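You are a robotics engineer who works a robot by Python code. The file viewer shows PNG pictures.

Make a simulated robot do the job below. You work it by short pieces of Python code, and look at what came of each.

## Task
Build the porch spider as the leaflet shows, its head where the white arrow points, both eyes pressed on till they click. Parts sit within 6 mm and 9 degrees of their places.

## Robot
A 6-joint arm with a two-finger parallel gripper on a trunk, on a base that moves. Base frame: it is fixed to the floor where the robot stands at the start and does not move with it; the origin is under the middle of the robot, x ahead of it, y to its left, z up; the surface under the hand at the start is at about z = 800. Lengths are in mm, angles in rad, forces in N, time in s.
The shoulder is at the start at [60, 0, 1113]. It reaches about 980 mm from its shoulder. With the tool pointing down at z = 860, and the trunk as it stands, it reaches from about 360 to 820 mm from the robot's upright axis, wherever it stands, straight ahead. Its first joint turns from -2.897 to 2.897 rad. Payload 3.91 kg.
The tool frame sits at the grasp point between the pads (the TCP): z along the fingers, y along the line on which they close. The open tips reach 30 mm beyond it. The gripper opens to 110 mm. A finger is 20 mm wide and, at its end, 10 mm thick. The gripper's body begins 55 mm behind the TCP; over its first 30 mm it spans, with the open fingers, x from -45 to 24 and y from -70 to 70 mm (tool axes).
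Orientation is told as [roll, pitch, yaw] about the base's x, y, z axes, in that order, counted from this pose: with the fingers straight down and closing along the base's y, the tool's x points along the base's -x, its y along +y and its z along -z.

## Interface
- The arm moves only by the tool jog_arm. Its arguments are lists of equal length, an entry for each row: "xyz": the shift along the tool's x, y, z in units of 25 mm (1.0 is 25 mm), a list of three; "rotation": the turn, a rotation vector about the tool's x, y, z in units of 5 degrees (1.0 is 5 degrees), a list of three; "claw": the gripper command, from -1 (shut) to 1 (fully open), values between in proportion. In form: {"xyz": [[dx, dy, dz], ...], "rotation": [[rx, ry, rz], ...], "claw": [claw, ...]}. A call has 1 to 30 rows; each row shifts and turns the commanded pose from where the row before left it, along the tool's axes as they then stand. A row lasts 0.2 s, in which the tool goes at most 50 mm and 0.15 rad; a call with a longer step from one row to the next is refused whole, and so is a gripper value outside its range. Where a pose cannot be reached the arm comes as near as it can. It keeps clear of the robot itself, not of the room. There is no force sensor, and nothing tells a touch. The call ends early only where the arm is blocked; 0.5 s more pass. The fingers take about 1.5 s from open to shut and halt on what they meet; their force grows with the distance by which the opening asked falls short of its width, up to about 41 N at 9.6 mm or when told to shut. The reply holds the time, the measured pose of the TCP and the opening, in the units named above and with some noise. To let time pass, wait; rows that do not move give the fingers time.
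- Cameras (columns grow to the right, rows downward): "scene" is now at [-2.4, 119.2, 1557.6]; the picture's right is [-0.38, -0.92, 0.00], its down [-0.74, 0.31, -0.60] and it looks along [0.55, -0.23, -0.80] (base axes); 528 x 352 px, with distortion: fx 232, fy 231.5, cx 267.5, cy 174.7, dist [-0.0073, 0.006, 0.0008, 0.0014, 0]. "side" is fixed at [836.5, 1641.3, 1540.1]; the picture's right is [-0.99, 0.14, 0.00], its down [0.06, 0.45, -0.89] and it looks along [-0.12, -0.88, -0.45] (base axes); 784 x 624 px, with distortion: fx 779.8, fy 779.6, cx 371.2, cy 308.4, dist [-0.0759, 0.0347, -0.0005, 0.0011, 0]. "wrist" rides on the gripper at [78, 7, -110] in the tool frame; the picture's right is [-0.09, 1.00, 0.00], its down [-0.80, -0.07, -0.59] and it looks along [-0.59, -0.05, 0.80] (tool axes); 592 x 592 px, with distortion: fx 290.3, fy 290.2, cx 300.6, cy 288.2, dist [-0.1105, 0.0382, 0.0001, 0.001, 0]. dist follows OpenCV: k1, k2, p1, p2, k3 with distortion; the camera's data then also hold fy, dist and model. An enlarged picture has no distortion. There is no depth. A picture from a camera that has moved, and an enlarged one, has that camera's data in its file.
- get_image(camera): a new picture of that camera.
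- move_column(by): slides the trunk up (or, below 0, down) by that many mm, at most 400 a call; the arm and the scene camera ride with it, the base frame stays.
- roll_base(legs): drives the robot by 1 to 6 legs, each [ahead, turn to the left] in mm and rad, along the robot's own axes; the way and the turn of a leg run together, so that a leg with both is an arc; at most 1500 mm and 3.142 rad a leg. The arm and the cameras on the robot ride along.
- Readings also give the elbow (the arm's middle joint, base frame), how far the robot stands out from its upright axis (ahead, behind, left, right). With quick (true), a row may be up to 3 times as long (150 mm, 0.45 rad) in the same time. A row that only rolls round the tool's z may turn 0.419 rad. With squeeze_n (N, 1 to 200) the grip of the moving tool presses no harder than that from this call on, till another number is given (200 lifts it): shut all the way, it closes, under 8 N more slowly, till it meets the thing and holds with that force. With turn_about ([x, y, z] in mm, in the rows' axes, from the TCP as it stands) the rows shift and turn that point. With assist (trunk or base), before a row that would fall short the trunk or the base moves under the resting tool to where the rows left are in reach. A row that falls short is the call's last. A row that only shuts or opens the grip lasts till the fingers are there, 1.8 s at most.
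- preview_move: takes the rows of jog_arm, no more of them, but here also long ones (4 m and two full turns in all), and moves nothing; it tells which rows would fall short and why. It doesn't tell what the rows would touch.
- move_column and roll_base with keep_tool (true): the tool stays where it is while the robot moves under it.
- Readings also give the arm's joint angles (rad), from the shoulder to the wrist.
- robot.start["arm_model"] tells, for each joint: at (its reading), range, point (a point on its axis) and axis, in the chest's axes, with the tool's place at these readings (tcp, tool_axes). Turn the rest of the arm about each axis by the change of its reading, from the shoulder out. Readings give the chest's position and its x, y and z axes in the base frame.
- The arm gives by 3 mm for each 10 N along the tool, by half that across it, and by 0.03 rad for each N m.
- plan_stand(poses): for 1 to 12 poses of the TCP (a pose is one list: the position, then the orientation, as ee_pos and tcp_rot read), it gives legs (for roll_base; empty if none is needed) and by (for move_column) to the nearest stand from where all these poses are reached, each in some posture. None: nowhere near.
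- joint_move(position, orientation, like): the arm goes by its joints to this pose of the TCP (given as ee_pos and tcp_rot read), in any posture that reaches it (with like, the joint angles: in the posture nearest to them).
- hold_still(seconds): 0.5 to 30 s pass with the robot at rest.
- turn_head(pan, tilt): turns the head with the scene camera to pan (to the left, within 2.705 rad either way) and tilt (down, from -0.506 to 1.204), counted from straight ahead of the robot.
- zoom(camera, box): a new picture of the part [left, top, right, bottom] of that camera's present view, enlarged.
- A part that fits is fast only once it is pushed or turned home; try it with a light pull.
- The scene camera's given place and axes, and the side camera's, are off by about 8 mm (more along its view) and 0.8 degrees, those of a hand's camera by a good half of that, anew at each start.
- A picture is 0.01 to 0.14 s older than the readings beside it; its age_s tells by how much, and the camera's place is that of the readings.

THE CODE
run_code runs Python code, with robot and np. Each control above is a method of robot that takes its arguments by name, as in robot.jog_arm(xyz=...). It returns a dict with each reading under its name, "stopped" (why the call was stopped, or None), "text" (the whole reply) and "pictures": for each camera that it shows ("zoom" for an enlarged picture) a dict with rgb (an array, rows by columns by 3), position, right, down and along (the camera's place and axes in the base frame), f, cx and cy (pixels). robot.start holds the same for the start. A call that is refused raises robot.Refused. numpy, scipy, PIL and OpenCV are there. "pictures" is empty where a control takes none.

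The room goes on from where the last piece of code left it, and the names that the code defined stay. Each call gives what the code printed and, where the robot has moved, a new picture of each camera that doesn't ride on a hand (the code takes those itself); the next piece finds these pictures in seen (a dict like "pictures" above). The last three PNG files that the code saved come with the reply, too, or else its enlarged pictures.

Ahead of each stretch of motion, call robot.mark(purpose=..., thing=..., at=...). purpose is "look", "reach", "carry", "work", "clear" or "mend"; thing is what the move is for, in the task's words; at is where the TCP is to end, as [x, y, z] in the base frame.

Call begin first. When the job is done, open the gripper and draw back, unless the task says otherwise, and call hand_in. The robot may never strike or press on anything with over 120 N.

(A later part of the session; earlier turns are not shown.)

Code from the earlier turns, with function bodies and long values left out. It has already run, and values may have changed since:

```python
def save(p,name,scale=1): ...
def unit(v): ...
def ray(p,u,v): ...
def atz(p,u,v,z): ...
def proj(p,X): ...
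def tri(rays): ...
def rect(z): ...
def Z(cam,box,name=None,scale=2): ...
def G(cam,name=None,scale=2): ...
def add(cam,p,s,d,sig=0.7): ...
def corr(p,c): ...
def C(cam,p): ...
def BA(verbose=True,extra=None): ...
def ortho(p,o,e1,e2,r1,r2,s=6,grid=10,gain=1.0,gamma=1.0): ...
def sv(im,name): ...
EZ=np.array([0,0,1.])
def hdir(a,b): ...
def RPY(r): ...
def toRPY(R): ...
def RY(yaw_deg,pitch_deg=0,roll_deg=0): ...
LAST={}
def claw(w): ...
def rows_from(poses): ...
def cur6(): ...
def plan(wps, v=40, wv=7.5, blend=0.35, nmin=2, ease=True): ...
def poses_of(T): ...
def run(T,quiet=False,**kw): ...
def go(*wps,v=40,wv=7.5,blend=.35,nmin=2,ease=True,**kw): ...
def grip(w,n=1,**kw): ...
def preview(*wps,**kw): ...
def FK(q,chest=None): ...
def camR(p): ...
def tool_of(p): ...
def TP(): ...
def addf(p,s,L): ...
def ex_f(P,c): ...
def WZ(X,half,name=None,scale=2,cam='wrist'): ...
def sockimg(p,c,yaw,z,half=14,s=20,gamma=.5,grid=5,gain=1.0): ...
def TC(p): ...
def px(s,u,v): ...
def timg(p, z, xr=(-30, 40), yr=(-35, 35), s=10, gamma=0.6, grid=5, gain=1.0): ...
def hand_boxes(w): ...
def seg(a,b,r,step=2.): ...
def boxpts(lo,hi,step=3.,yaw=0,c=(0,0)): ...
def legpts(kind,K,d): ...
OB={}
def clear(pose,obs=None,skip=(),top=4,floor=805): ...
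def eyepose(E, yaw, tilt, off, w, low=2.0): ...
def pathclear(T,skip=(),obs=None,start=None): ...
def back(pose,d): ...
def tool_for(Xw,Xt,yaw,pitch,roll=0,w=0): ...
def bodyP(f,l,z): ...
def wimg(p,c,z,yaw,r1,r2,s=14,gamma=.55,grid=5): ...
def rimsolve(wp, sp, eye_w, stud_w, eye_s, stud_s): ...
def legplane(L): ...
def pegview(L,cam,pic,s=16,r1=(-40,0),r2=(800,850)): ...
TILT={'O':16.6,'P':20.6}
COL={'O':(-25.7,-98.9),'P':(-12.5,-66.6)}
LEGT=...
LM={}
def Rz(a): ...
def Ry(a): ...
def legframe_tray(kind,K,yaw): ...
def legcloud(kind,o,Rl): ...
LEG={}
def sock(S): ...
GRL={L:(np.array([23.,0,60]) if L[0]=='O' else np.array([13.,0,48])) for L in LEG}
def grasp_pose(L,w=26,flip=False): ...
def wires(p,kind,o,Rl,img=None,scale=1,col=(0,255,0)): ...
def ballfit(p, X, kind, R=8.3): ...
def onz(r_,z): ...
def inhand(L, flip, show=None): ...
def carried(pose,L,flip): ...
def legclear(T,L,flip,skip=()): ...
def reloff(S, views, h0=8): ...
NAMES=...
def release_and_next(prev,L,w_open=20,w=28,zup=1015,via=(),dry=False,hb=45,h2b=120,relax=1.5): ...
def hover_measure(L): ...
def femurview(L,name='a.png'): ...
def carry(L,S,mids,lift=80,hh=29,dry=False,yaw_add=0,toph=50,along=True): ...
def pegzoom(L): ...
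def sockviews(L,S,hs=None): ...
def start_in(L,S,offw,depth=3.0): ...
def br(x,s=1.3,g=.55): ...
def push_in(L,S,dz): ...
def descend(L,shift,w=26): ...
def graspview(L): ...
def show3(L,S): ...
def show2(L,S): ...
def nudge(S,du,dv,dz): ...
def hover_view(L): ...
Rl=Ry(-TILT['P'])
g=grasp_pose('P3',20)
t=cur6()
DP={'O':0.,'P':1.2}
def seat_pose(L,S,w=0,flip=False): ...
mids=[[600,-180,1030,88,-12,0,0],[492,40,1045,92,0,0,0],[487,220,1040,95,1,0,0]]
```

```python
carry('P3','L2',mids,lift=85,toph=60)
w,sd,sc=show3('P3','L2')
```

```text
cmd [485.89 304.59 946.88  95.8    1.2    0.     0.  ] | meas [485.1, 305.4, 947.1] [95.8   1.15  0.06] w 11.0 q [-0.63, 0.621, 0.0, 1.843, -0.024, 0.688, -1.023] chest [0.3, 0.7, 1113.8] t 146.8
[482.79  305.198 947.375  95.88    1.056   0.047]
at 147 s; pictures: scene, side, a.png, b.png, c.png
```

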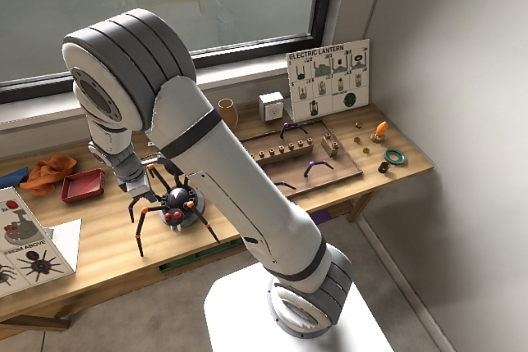

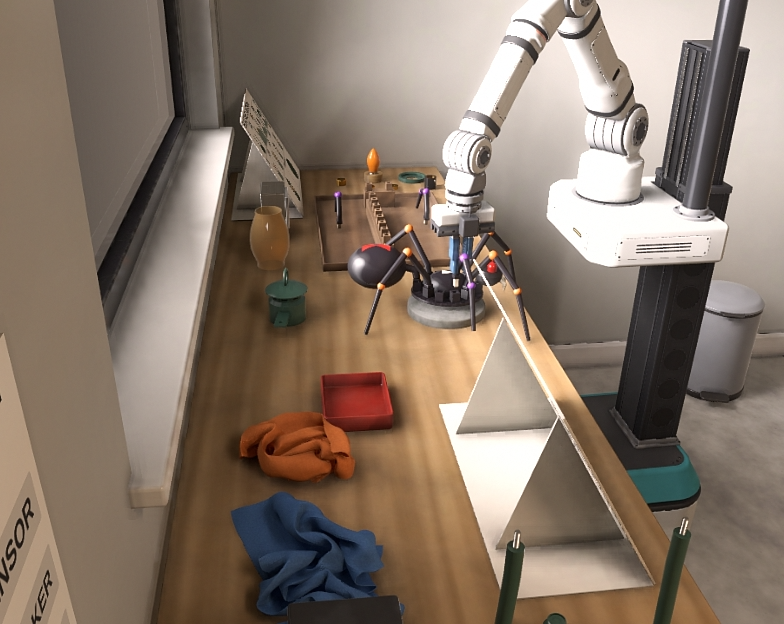

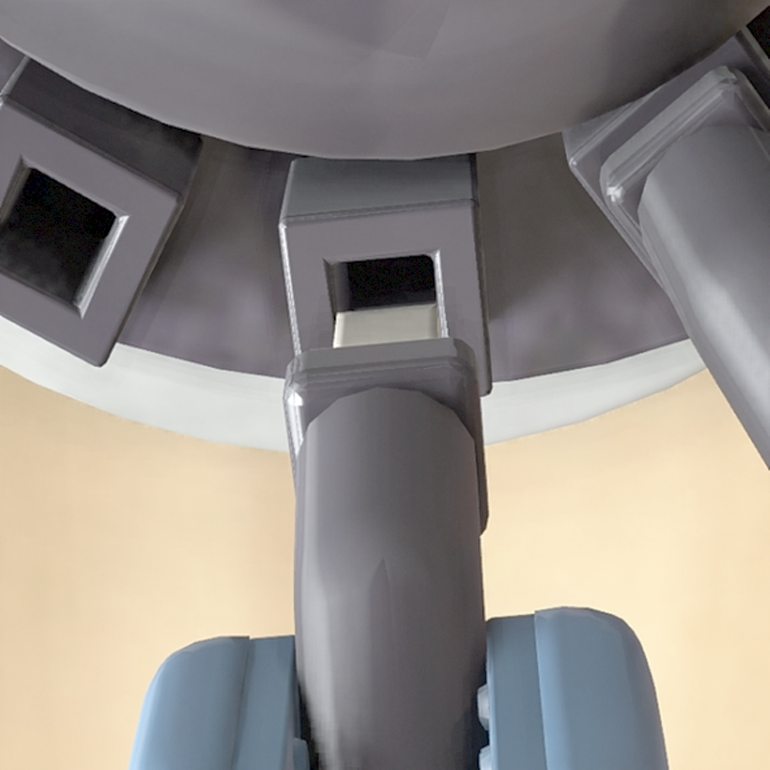

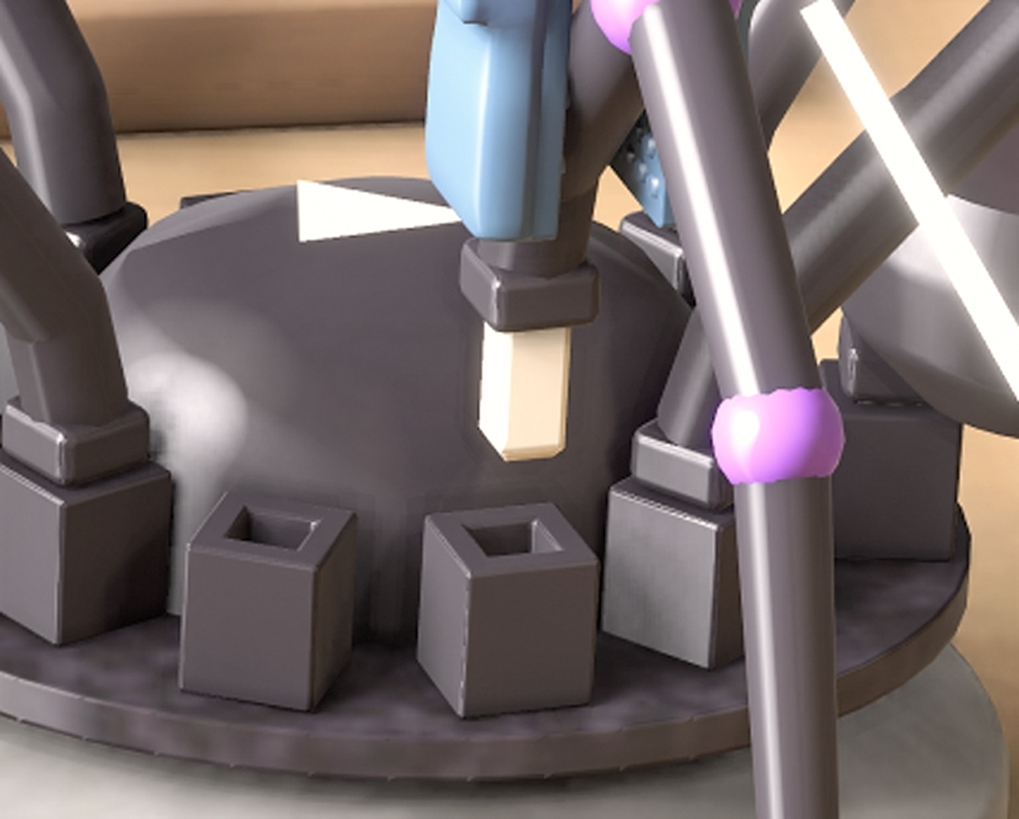

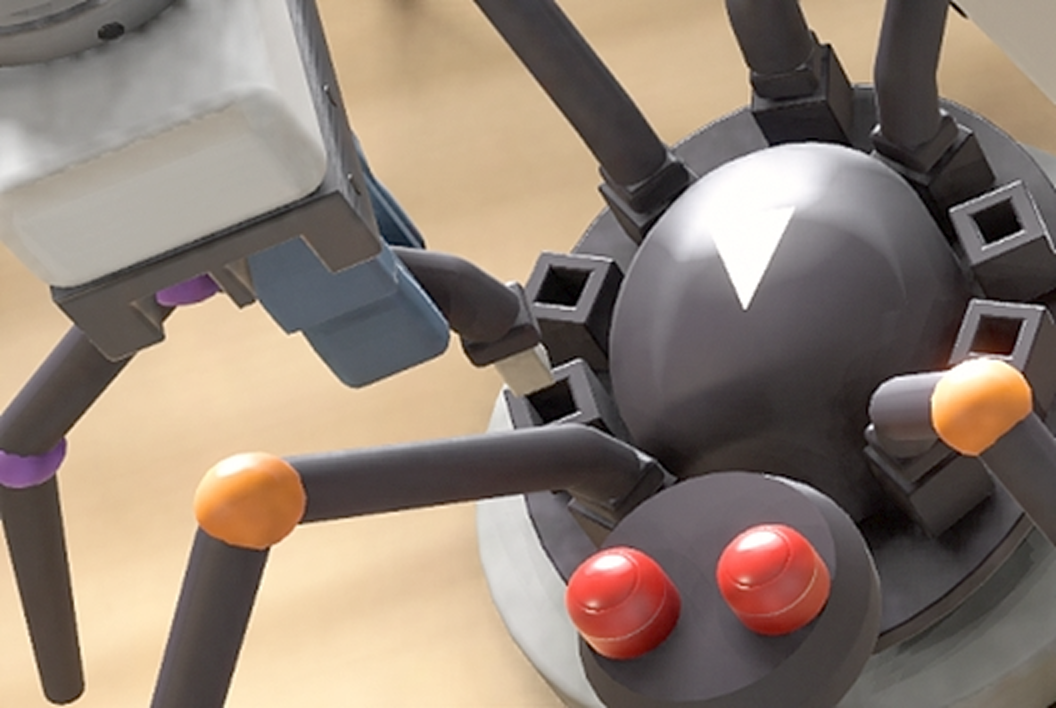

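```python
off,offw=reloff('L2',[('side',sd,1.3,{(-1,-1,4.9):(460,524),(1,-1,4.9):(486,558),(1,1,4.9):(563,550),(-1,1,4.9):(536,517)},{(-1,-1,4):(480,428),(1,-1,4):(505,454),(1,1,4):(565,449)}),
 ('wrist',w,1.3,{(-1,-1,4.9):(323,261),(-1,1,4.9):(439,251),(-1,-1,8.2):(280,220),(-1,1,8.2):(476,201),(1,1,8.2):(492,392)},{(-1,-1,4):(336,313),(-1,1,4):(436,304)})])
print(off,offw)
So,Sa=sock('L2'); R_=Rz(Sa)
sv(ortho(C('scene',sc),So*[1,1,0]+(4+off[1])*R_[:,1],R_[:,0],EZ,(-15,15),(860,910),s=16,gamma=.6,grid=5),'b.png')
r=start_in('P3','L2',offw*[.8,.8,1],depth=0.3)
w,sd,sc=show2('P3','L2')
```

```text
side socket px shift [0.1 2.7] spread mm [0.03 0.08]
wrist socket px shift [11.9  6.4] spread mm [0.06 0.27]
res mm [-0.01 -0.1  -0.42  0.14 -0.04 -0.05  0.19  0.07  0.22  0.02]
[-0.302  0.778 13.092] [-0.744 -0.379 13.092]
cmd [486.49 304.89 934.99  95.8    1.2    0.     0.  ] | meas [485.4, 305.4, 936.3] [95.8   1.15 -0.06] w 11.0 q [-0.63, 0.642, 0.0, 1.843, -0.026, 0.667, -1.021] chest [0.3, 0.7, 1113.8] t 148.0
at 148 s; pictures: scene, side, b.png, a.png
```

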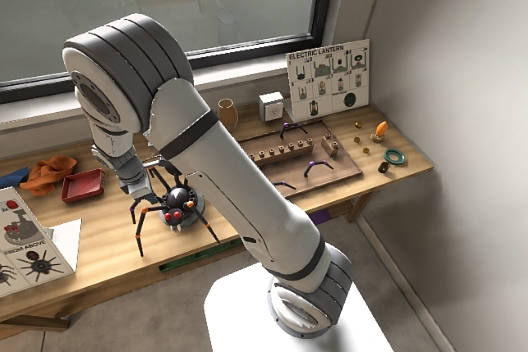

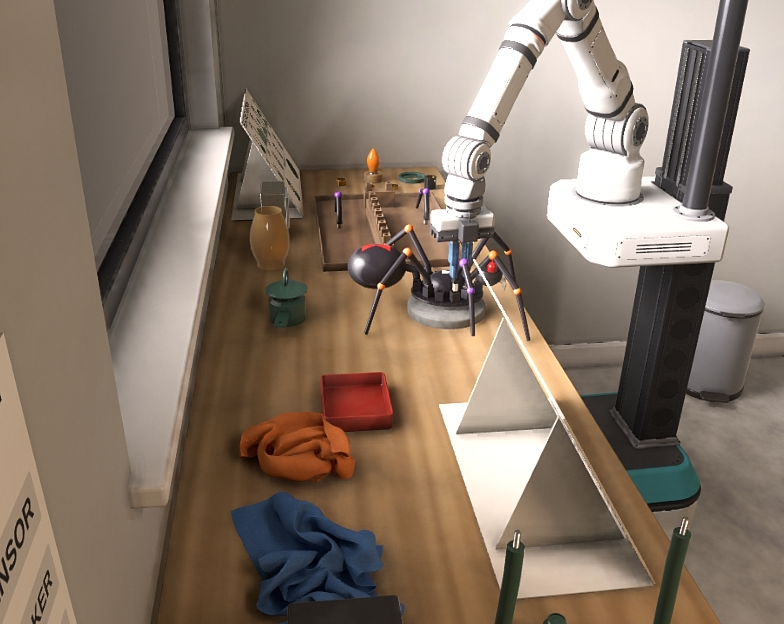

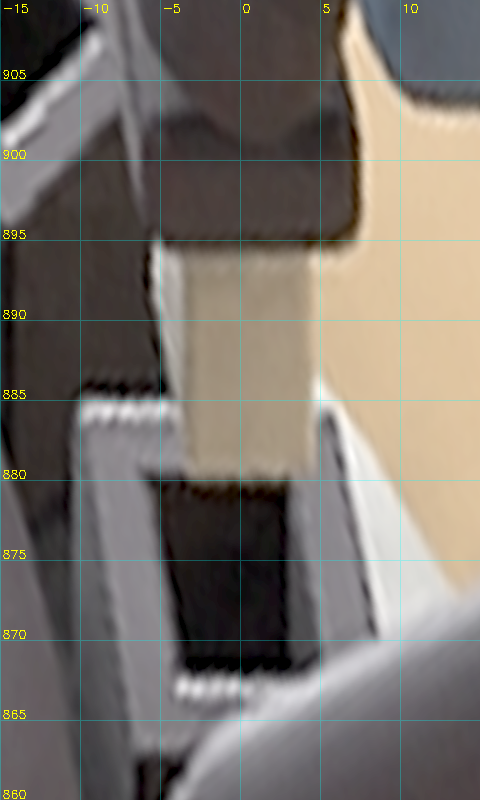

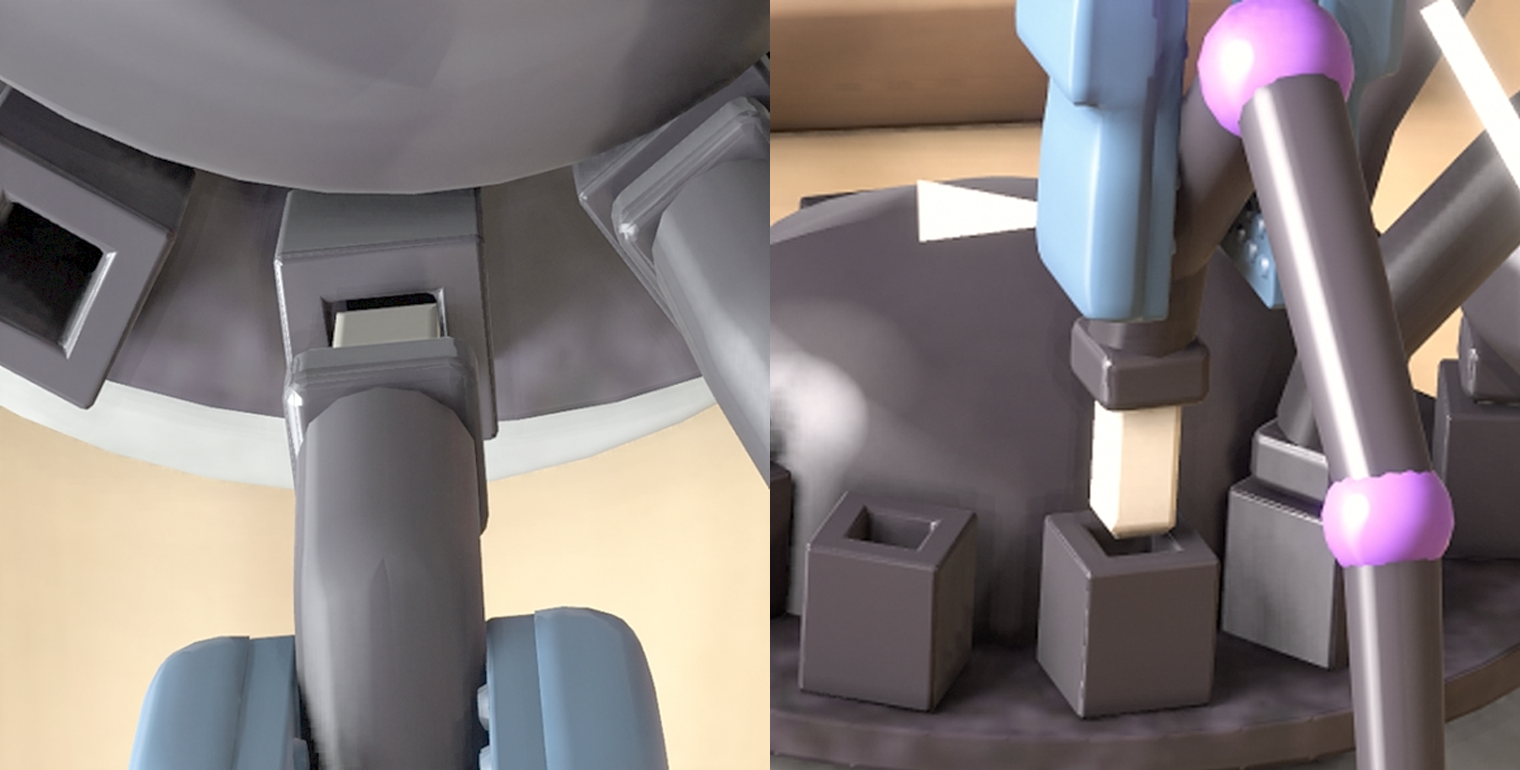

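```python
def nudge2(L,S,du,dv,dz,dp=0):
    R_=Rz(sock(S)[1]); t=cur6(); t[:3]+=(du+(GRL[L][2]+17.5)*np.radians(dp))*R_[:,0]+dv*R_[:,1]; t[4]+=dp
    a=t.copy(); t[2]-=dz
    return run([a,(a+t)/2,t])
z0=LAST['ee_pos'][2]
r=nudge2('P3','L2',0.45,-0.2,6,0.7)
print(z0-r['ee_pos'][2])
w,sd,sc=show2('P3','L2')
```

```text
cmd [486.56 306.18 928.99  95.8    1.9    0.     0.  ] | meas [485.9, 306.0, 929.0] [95.68  1.72 -0.11] w 11.0 q [-0.634, 0.654, 0.0, 1.84, -0.042, 0.661, -1.004] chest [0.2, 0.8, 1113.8] t 148.9
7.2999999999999545
at 149 s; pictures: scene, side, a.png
```

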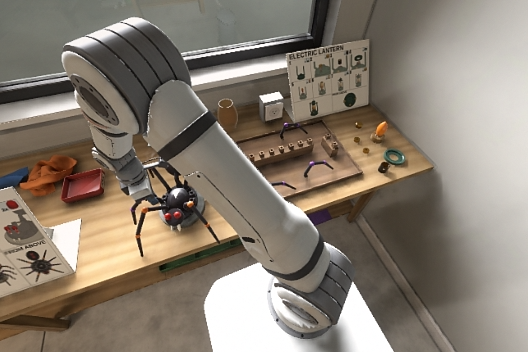

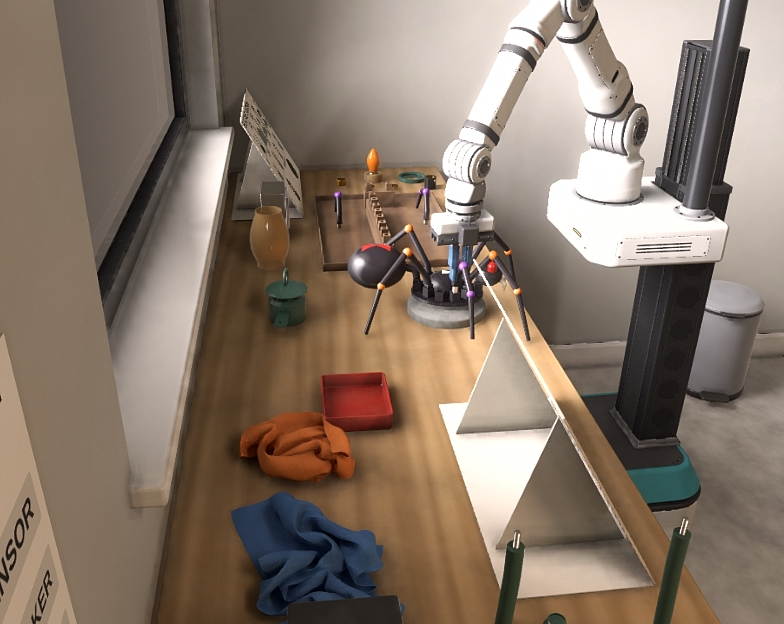

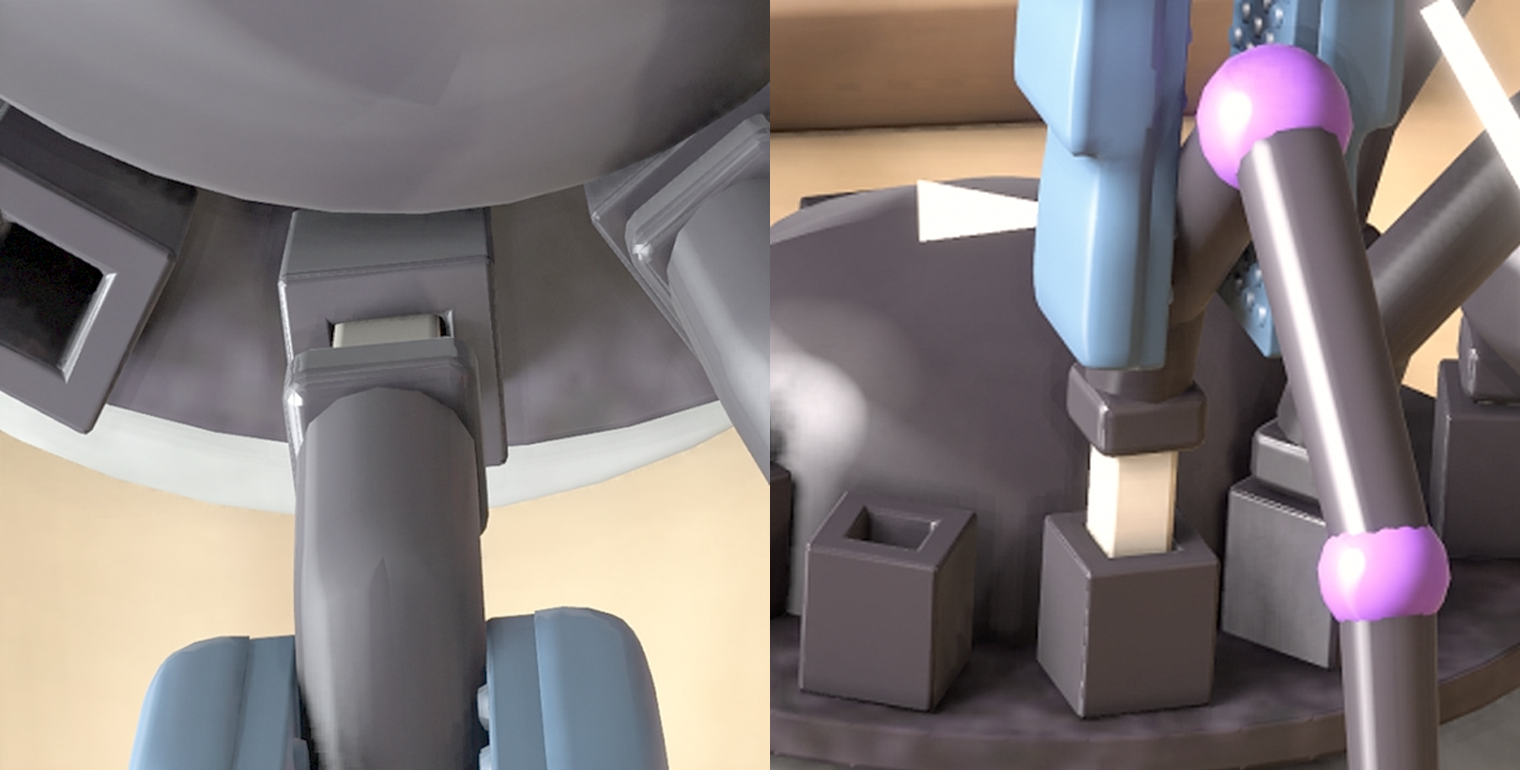

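```python
print(cur6(), DP, GRL)
```

```text
[486.557 306.178 928.985  95.8     1.9     0.      0.   ] {'O': 0.0, 'P': 1.2} {'O1': array([23.,  0., 60.]), 'O2': array([33.,  0., 75.]), 'O3': array([23.,  0., 60.]), 'O4': array([24.6,  0. , 60. ]), 'P1': array([13.5,  0. , 50. ]), 'P2': array([13.5,  0. , 50. ]), 'P3': array([14.7,  0. , 50. ]), 'P4': array([13.5,  0. , 50. ])}
at 149 s; pictures: none, as the robot has not moved
```

```python
robot.mark(purpose='work',thing=NAMES['P3'],at=[486.6,306.2,915])
push_in('P3','L2',14.3); print(TP())
```

```text
cmd [486.56 306.18 914.69  95.8    1.9    0.     0.  ] | meas [485.2, 306.7, 917.6] [95.8   1.89 -0.06] w 11.0 q [-0.635, 0.681, 0.0, 1.838, -0.051, 0.639, -0.997] chest [-0.1, 0.5, 1113.9] t 150.1
[485.712 306.453 917.631  95.855   1.874  -0.176]
at 150 s; pictures: scene, side, a.png
```

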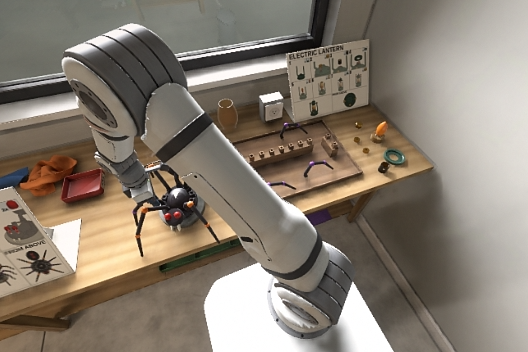

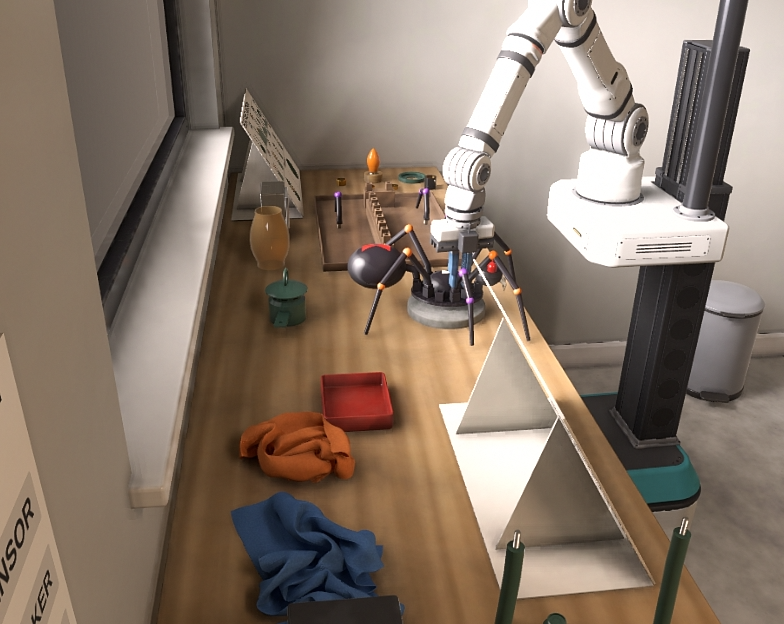

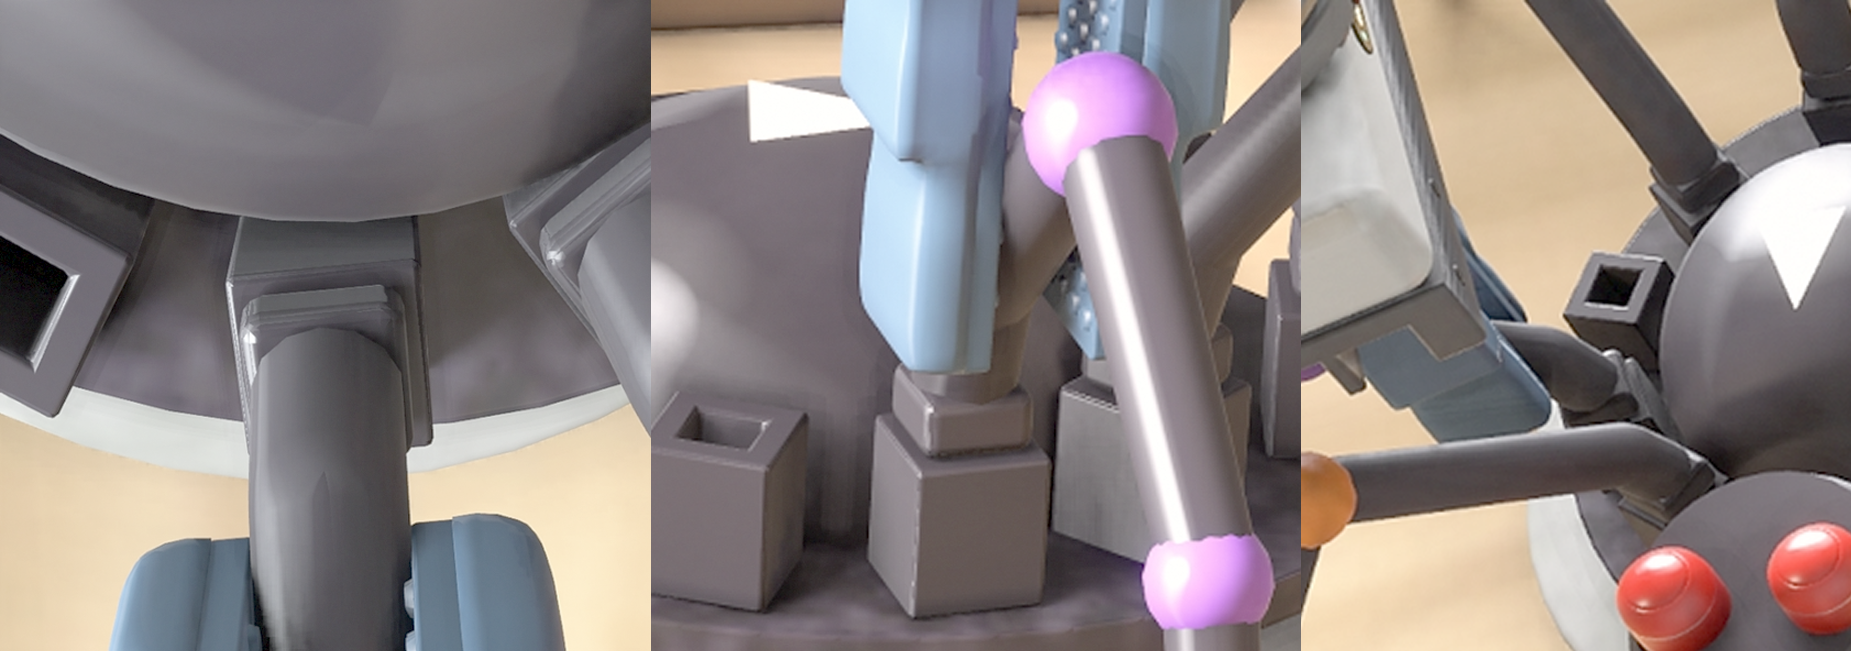

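```python
DP['P']=1.9
for L in ('P4','P1','P2'): print(L, LEG[L], grasp_pose(L,26))
for L,S in (('P4','L3'),('P1','R2'),('P2','R3')): print(S, sock(S), seat_pose(L,S,0))
print(OB.keys())
```

```text
P4 {'K': array([ 665.897, -241.601,  893.8  ]), 'yaw': -90.69830358422354} [ 666.11  -224.047  877.753  -90.698  -20.6      0.      26.   ]
P1 {'K': array([411.357, -58.896, 893.86 ]), 'yaw': -91.2932265251512} [411.753 -41.346 877.812 -91.293 -20.6     0.     26.   ]
P2 {'K': array([ 439.462, -242.183,  893.641]), 'yaw': -89.3479120634595} [ 439.263 -224.629  877.593  -89.348  -20.6      0.      26.   ]
L3 (array([513.887, 283.449, 867.2  ]), 61.2) [521.465 297.234 917.715  61.2     1.9     0.      0.   ]
R2 (array([468.313, 200.551, 867.2  ]), -118.8) [ 460.735  186.766  917.715 -118.8      1.9      0.       0.   ]
R3 (array([495.88 , 194.942, 867.2  ]), -84.2) [497.47  179.292 917.715 -84.2     1.9     0.      0.   ]
dict_keys(['P1', 'P2', 'P4', 'rack', 'holder', 'wallL', 'wallF', 'glass', 'outlet', 'abd', 'dome', 'head', 'eyes', 'leaflet', 'mR1', 'mR4', 'mL4', 'mL1', 'mL2'])
at 150 s; pictures: none, as the robot has not moved
```

```python
release_and_next('P3','P4',w_open=19,w=28,zup=1020,via=([560,60,1030,0,-8,0,28],),dry=True)
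print(clear(np.array([*cur6()[:2],916.5,95.8,1.9,0,19]),skip=['mL2'],top=5))
```

```text
29 [(-6.0, 'mL2', 'tip+'), (10.6, 'P4', 'tip-'), (11.4, 'mL1', 'body'), (26.3, 'dome', 'tip+'), (32.6, 'mR4', 'tip-'), (33.1, 'mL4', 'body')]
every row is in reach
[(7.2, 'mL1', 'body'), (23.9, 'dome', 'tip+'), (31.1, 'mL4', 'body'), (38.6, 'head', 'tip+'), (48.2, 'eyes', 'fin+')]
at 150 s; pictures: scene, side
```

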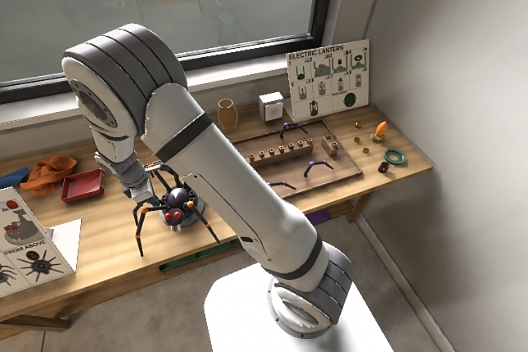

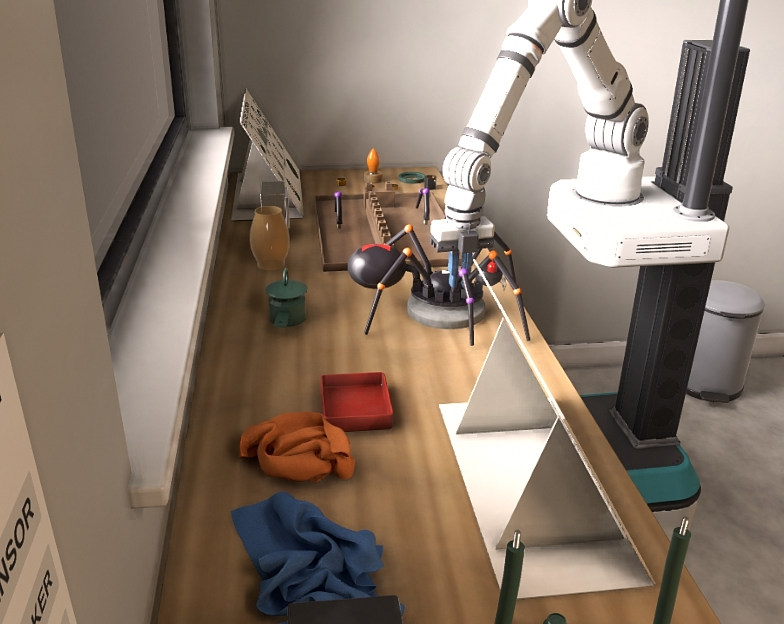

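```python
sd=seen['side']; sc=seen['scene']
z1=Z('side',[220,70,400,250]); z2=Z('scene',[250,30,390,170])
sv(br(z1,1.0),'a.png'); sv(br(z2,1.0),'b.png')
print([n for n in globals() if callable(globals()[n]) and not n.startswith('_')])
for k in ('outlet','glass','leaflet','wallF','holder'): print(k,OB[k][:,:3].min(0),OB[k][:,:3].max(0))
```

```text
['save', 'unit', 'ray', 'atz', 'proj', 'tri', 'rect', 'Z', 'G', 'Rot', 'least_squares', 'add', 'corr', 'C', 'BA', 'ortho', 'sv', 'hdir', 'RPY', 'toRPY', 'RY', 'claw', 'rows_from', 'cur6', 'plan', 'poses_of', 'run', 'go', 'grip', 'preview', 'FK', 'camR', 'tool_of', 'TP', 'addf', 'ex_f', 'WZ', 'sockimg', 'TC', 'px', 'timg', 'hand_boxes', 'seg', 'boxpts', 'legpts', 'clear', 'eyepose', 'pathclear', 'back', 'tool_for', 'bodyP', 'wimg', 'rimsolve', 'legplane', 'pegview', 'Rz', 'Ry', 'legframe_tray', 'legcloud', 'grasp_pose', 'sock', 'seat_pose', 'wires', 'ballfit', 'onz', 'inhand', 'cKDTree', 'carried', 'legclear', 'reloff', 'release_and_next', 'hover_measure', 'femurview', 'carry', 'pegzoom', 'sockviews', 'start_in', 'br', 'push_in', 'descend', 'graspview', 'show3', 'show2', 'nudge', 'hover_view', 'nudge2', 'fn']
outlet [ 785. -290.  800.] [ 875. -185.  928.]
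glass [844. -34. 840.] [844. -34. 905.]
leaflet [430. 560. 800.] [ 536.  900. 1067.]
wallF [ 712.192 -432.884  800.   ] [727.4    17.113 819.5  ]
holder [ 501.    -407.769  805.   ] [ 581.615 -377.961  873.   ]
at 150 s; pictures: a.png, b.png
```

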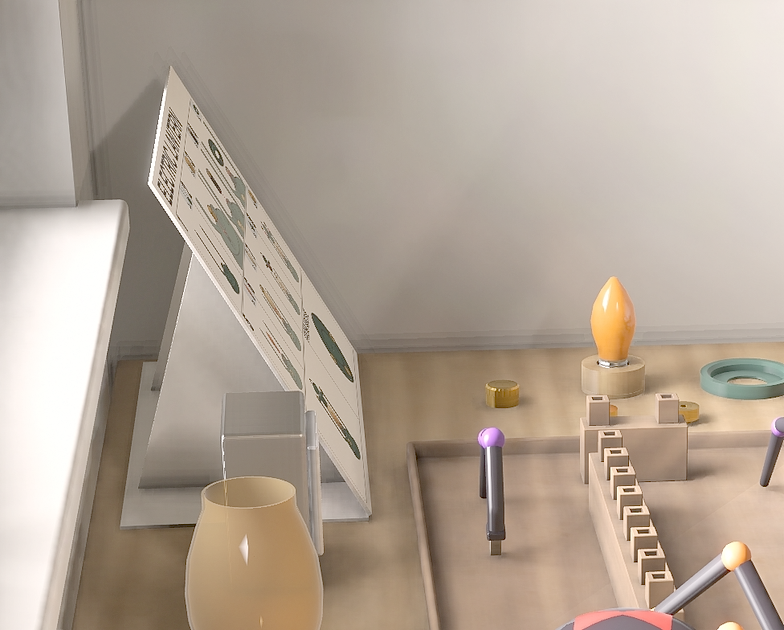

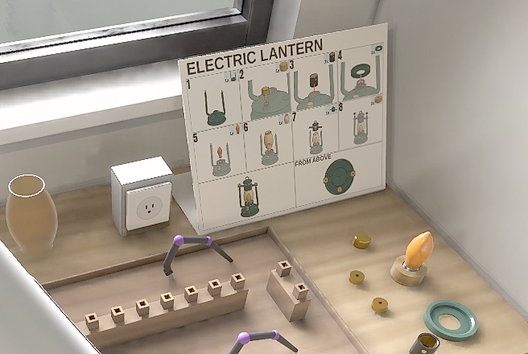

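```python
release_and_next('P3','P4',w_open=19,w=28,zup=1020,via=([560,60,1030,0,-8,0,28],))
wz=hover_view('P4')
z=Z('side',[340,200,560,360]); sv(br(z,1.3),'b.png')
```

```text
29 [(1.5, 'mL2', 'tip+'), (9.4, 'mL1', 'tip+'), (10.6, 'P4', 'tip-'), (27.3, 'dome', 'tip+'), (32.6, 'mR4', 'tip-'), (33.9, 'mL4', 'body')]
cmd [ 666.3  -208.21  919.88  -90.7   -20.6     0.     28.  ] | meas [664.7, -208.2, 919.8] [-90.53 -20.57  -0.29] w 28.1 q [0.222, 0.869, 0.0, 1.473, -0.504, 0.791, 1.716] chest [0.2, 0.7, 1113.8] t 157.1
[ 663.226 -208.438  920.534  -90.368  -20.665   -0.237]
tool - cmd [-3.077 -0.223  0.658]
at 157 s; pictures: scene, side, a.png, b.png
```

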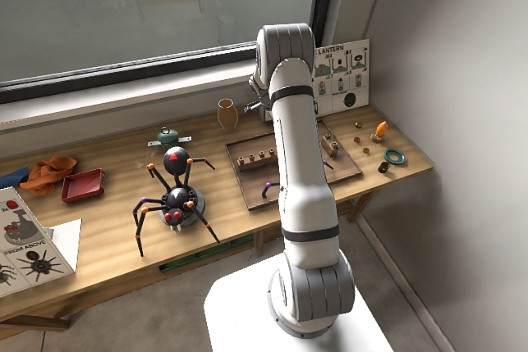

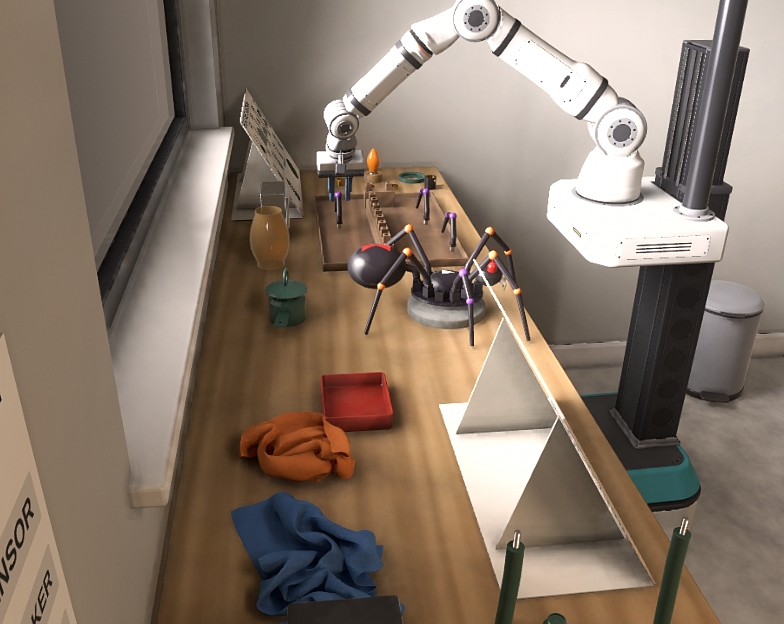

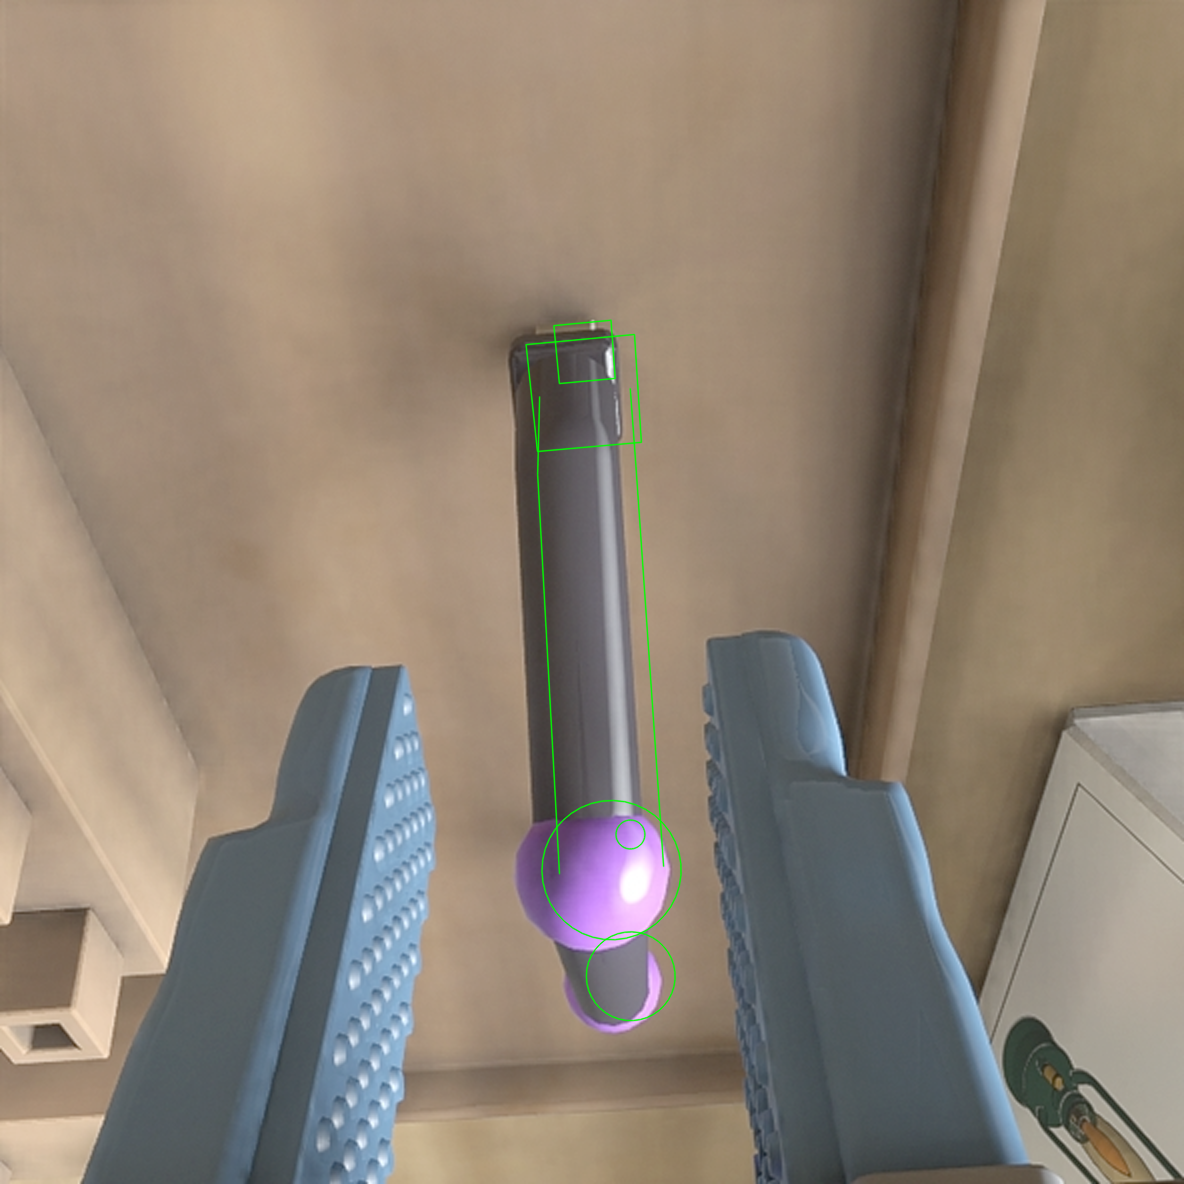

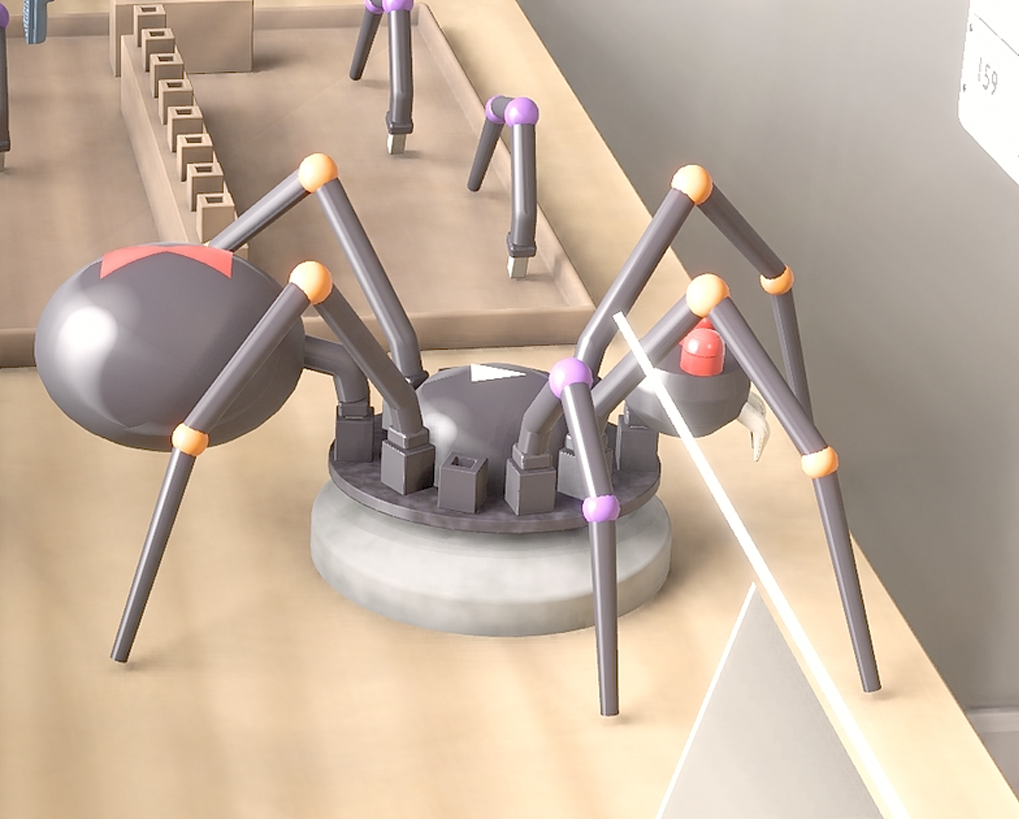

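```python
w=descend('P4',[0.5,0,-0.3])
```

```text
cmd [ 666.61 -224.05  877.45  -90.7   -20.6     0.     26.  ] | meas [666.1, -224.4, 878.0] [-90.53 -20.57  -0.29] w 26.6 q [0.246, 0.948, 0.0, 1.447, -0.534, 0.737, 1.731] chest [0.2, 0.6, 1113.8] t 158.5
[ 664.62  -224.249  877.861  -90.367  -20.676   -0.294]
at 158 s; pictures: scene, side, a.png
```

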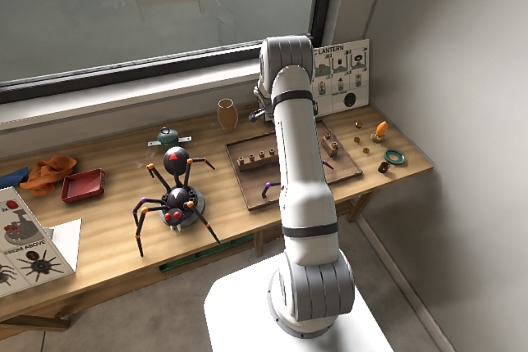

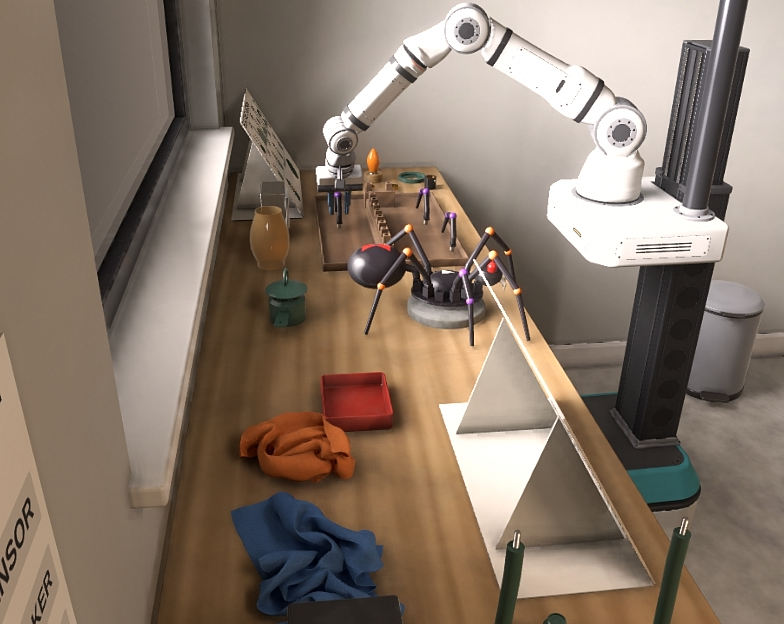

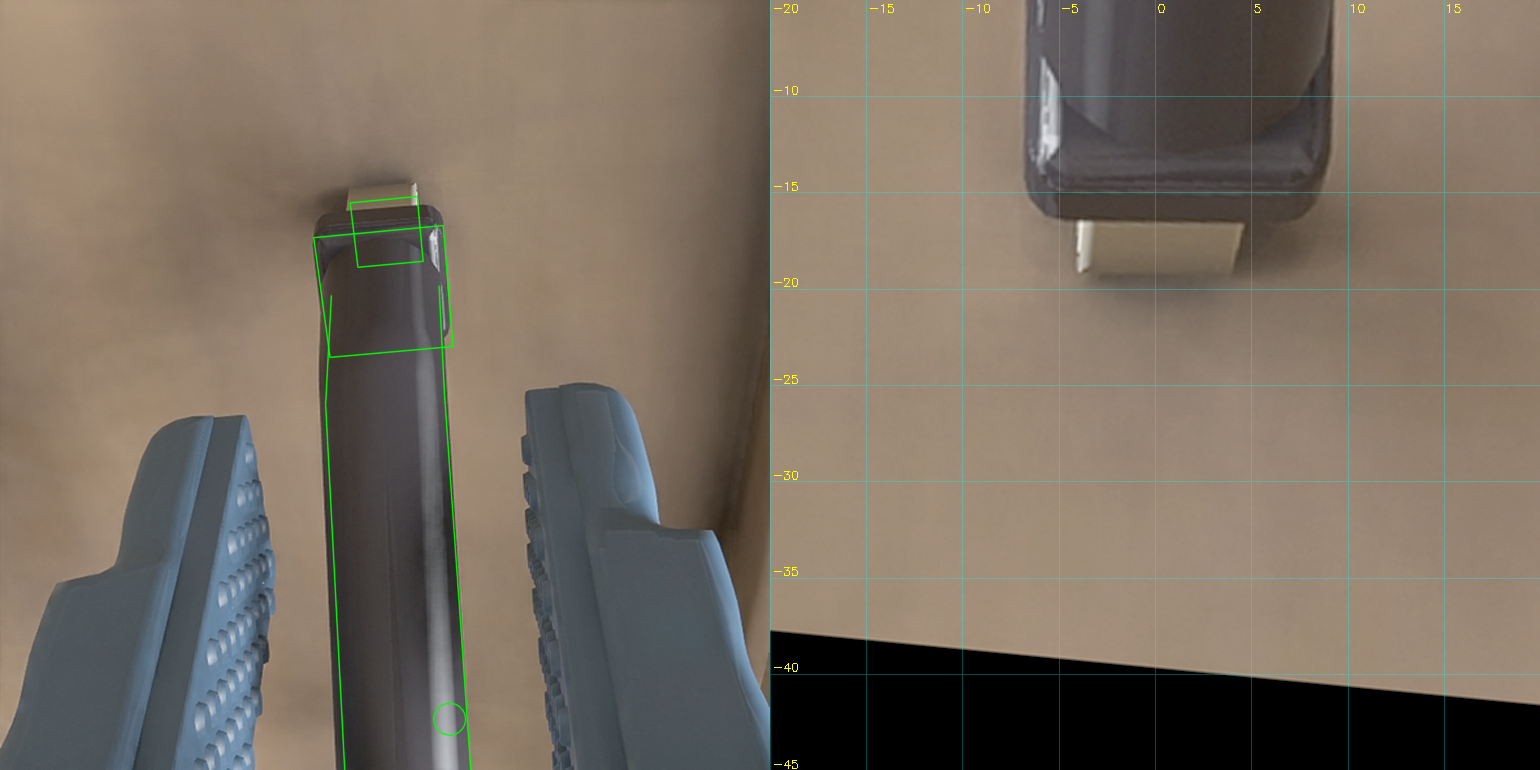

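```python
GRL['P4'][0]=15.1
grip(0)
w=graspview('P4')
carry('P4','L3',[[560,-40,1050,-25,-8,0,0],[505,200,1060,61.2,1.9,0,0]],lift=100,toph=75,dry=True)
```

```text
cmd [ 666.61 -224.05  877.45  -90.7   -20.6     0.      0.  ] | meas [666.3, -224.4, 877.7] [-90.53 -20.57  -0.29] w 11.3 q [0.246, 0.949, 0.0, 1.445, -0.534, 0.737, 1.731] chest [0.4, 0.6, 1113.8] t 159.2
29 [(21.7, 'mL4', 'tip-'), (23.5, 'mL2', 'tip+'), (45.1, 'dome', 'tip-'), (45.4, 'floor', ''), (50.4, 'wallF', 'tip+'), (52.6, 'mL1', 'body')]
[(5.9, 'mL4', 22), (13.5, 'dome', 28), (14.0, 'abd', 19), (17.9, 'mL2', 28), (30.2, 'mR4', 19), (43.1, 'mL1', 28)]
every row is in reach
at 159 s; pictures: scene, side, a.png
```

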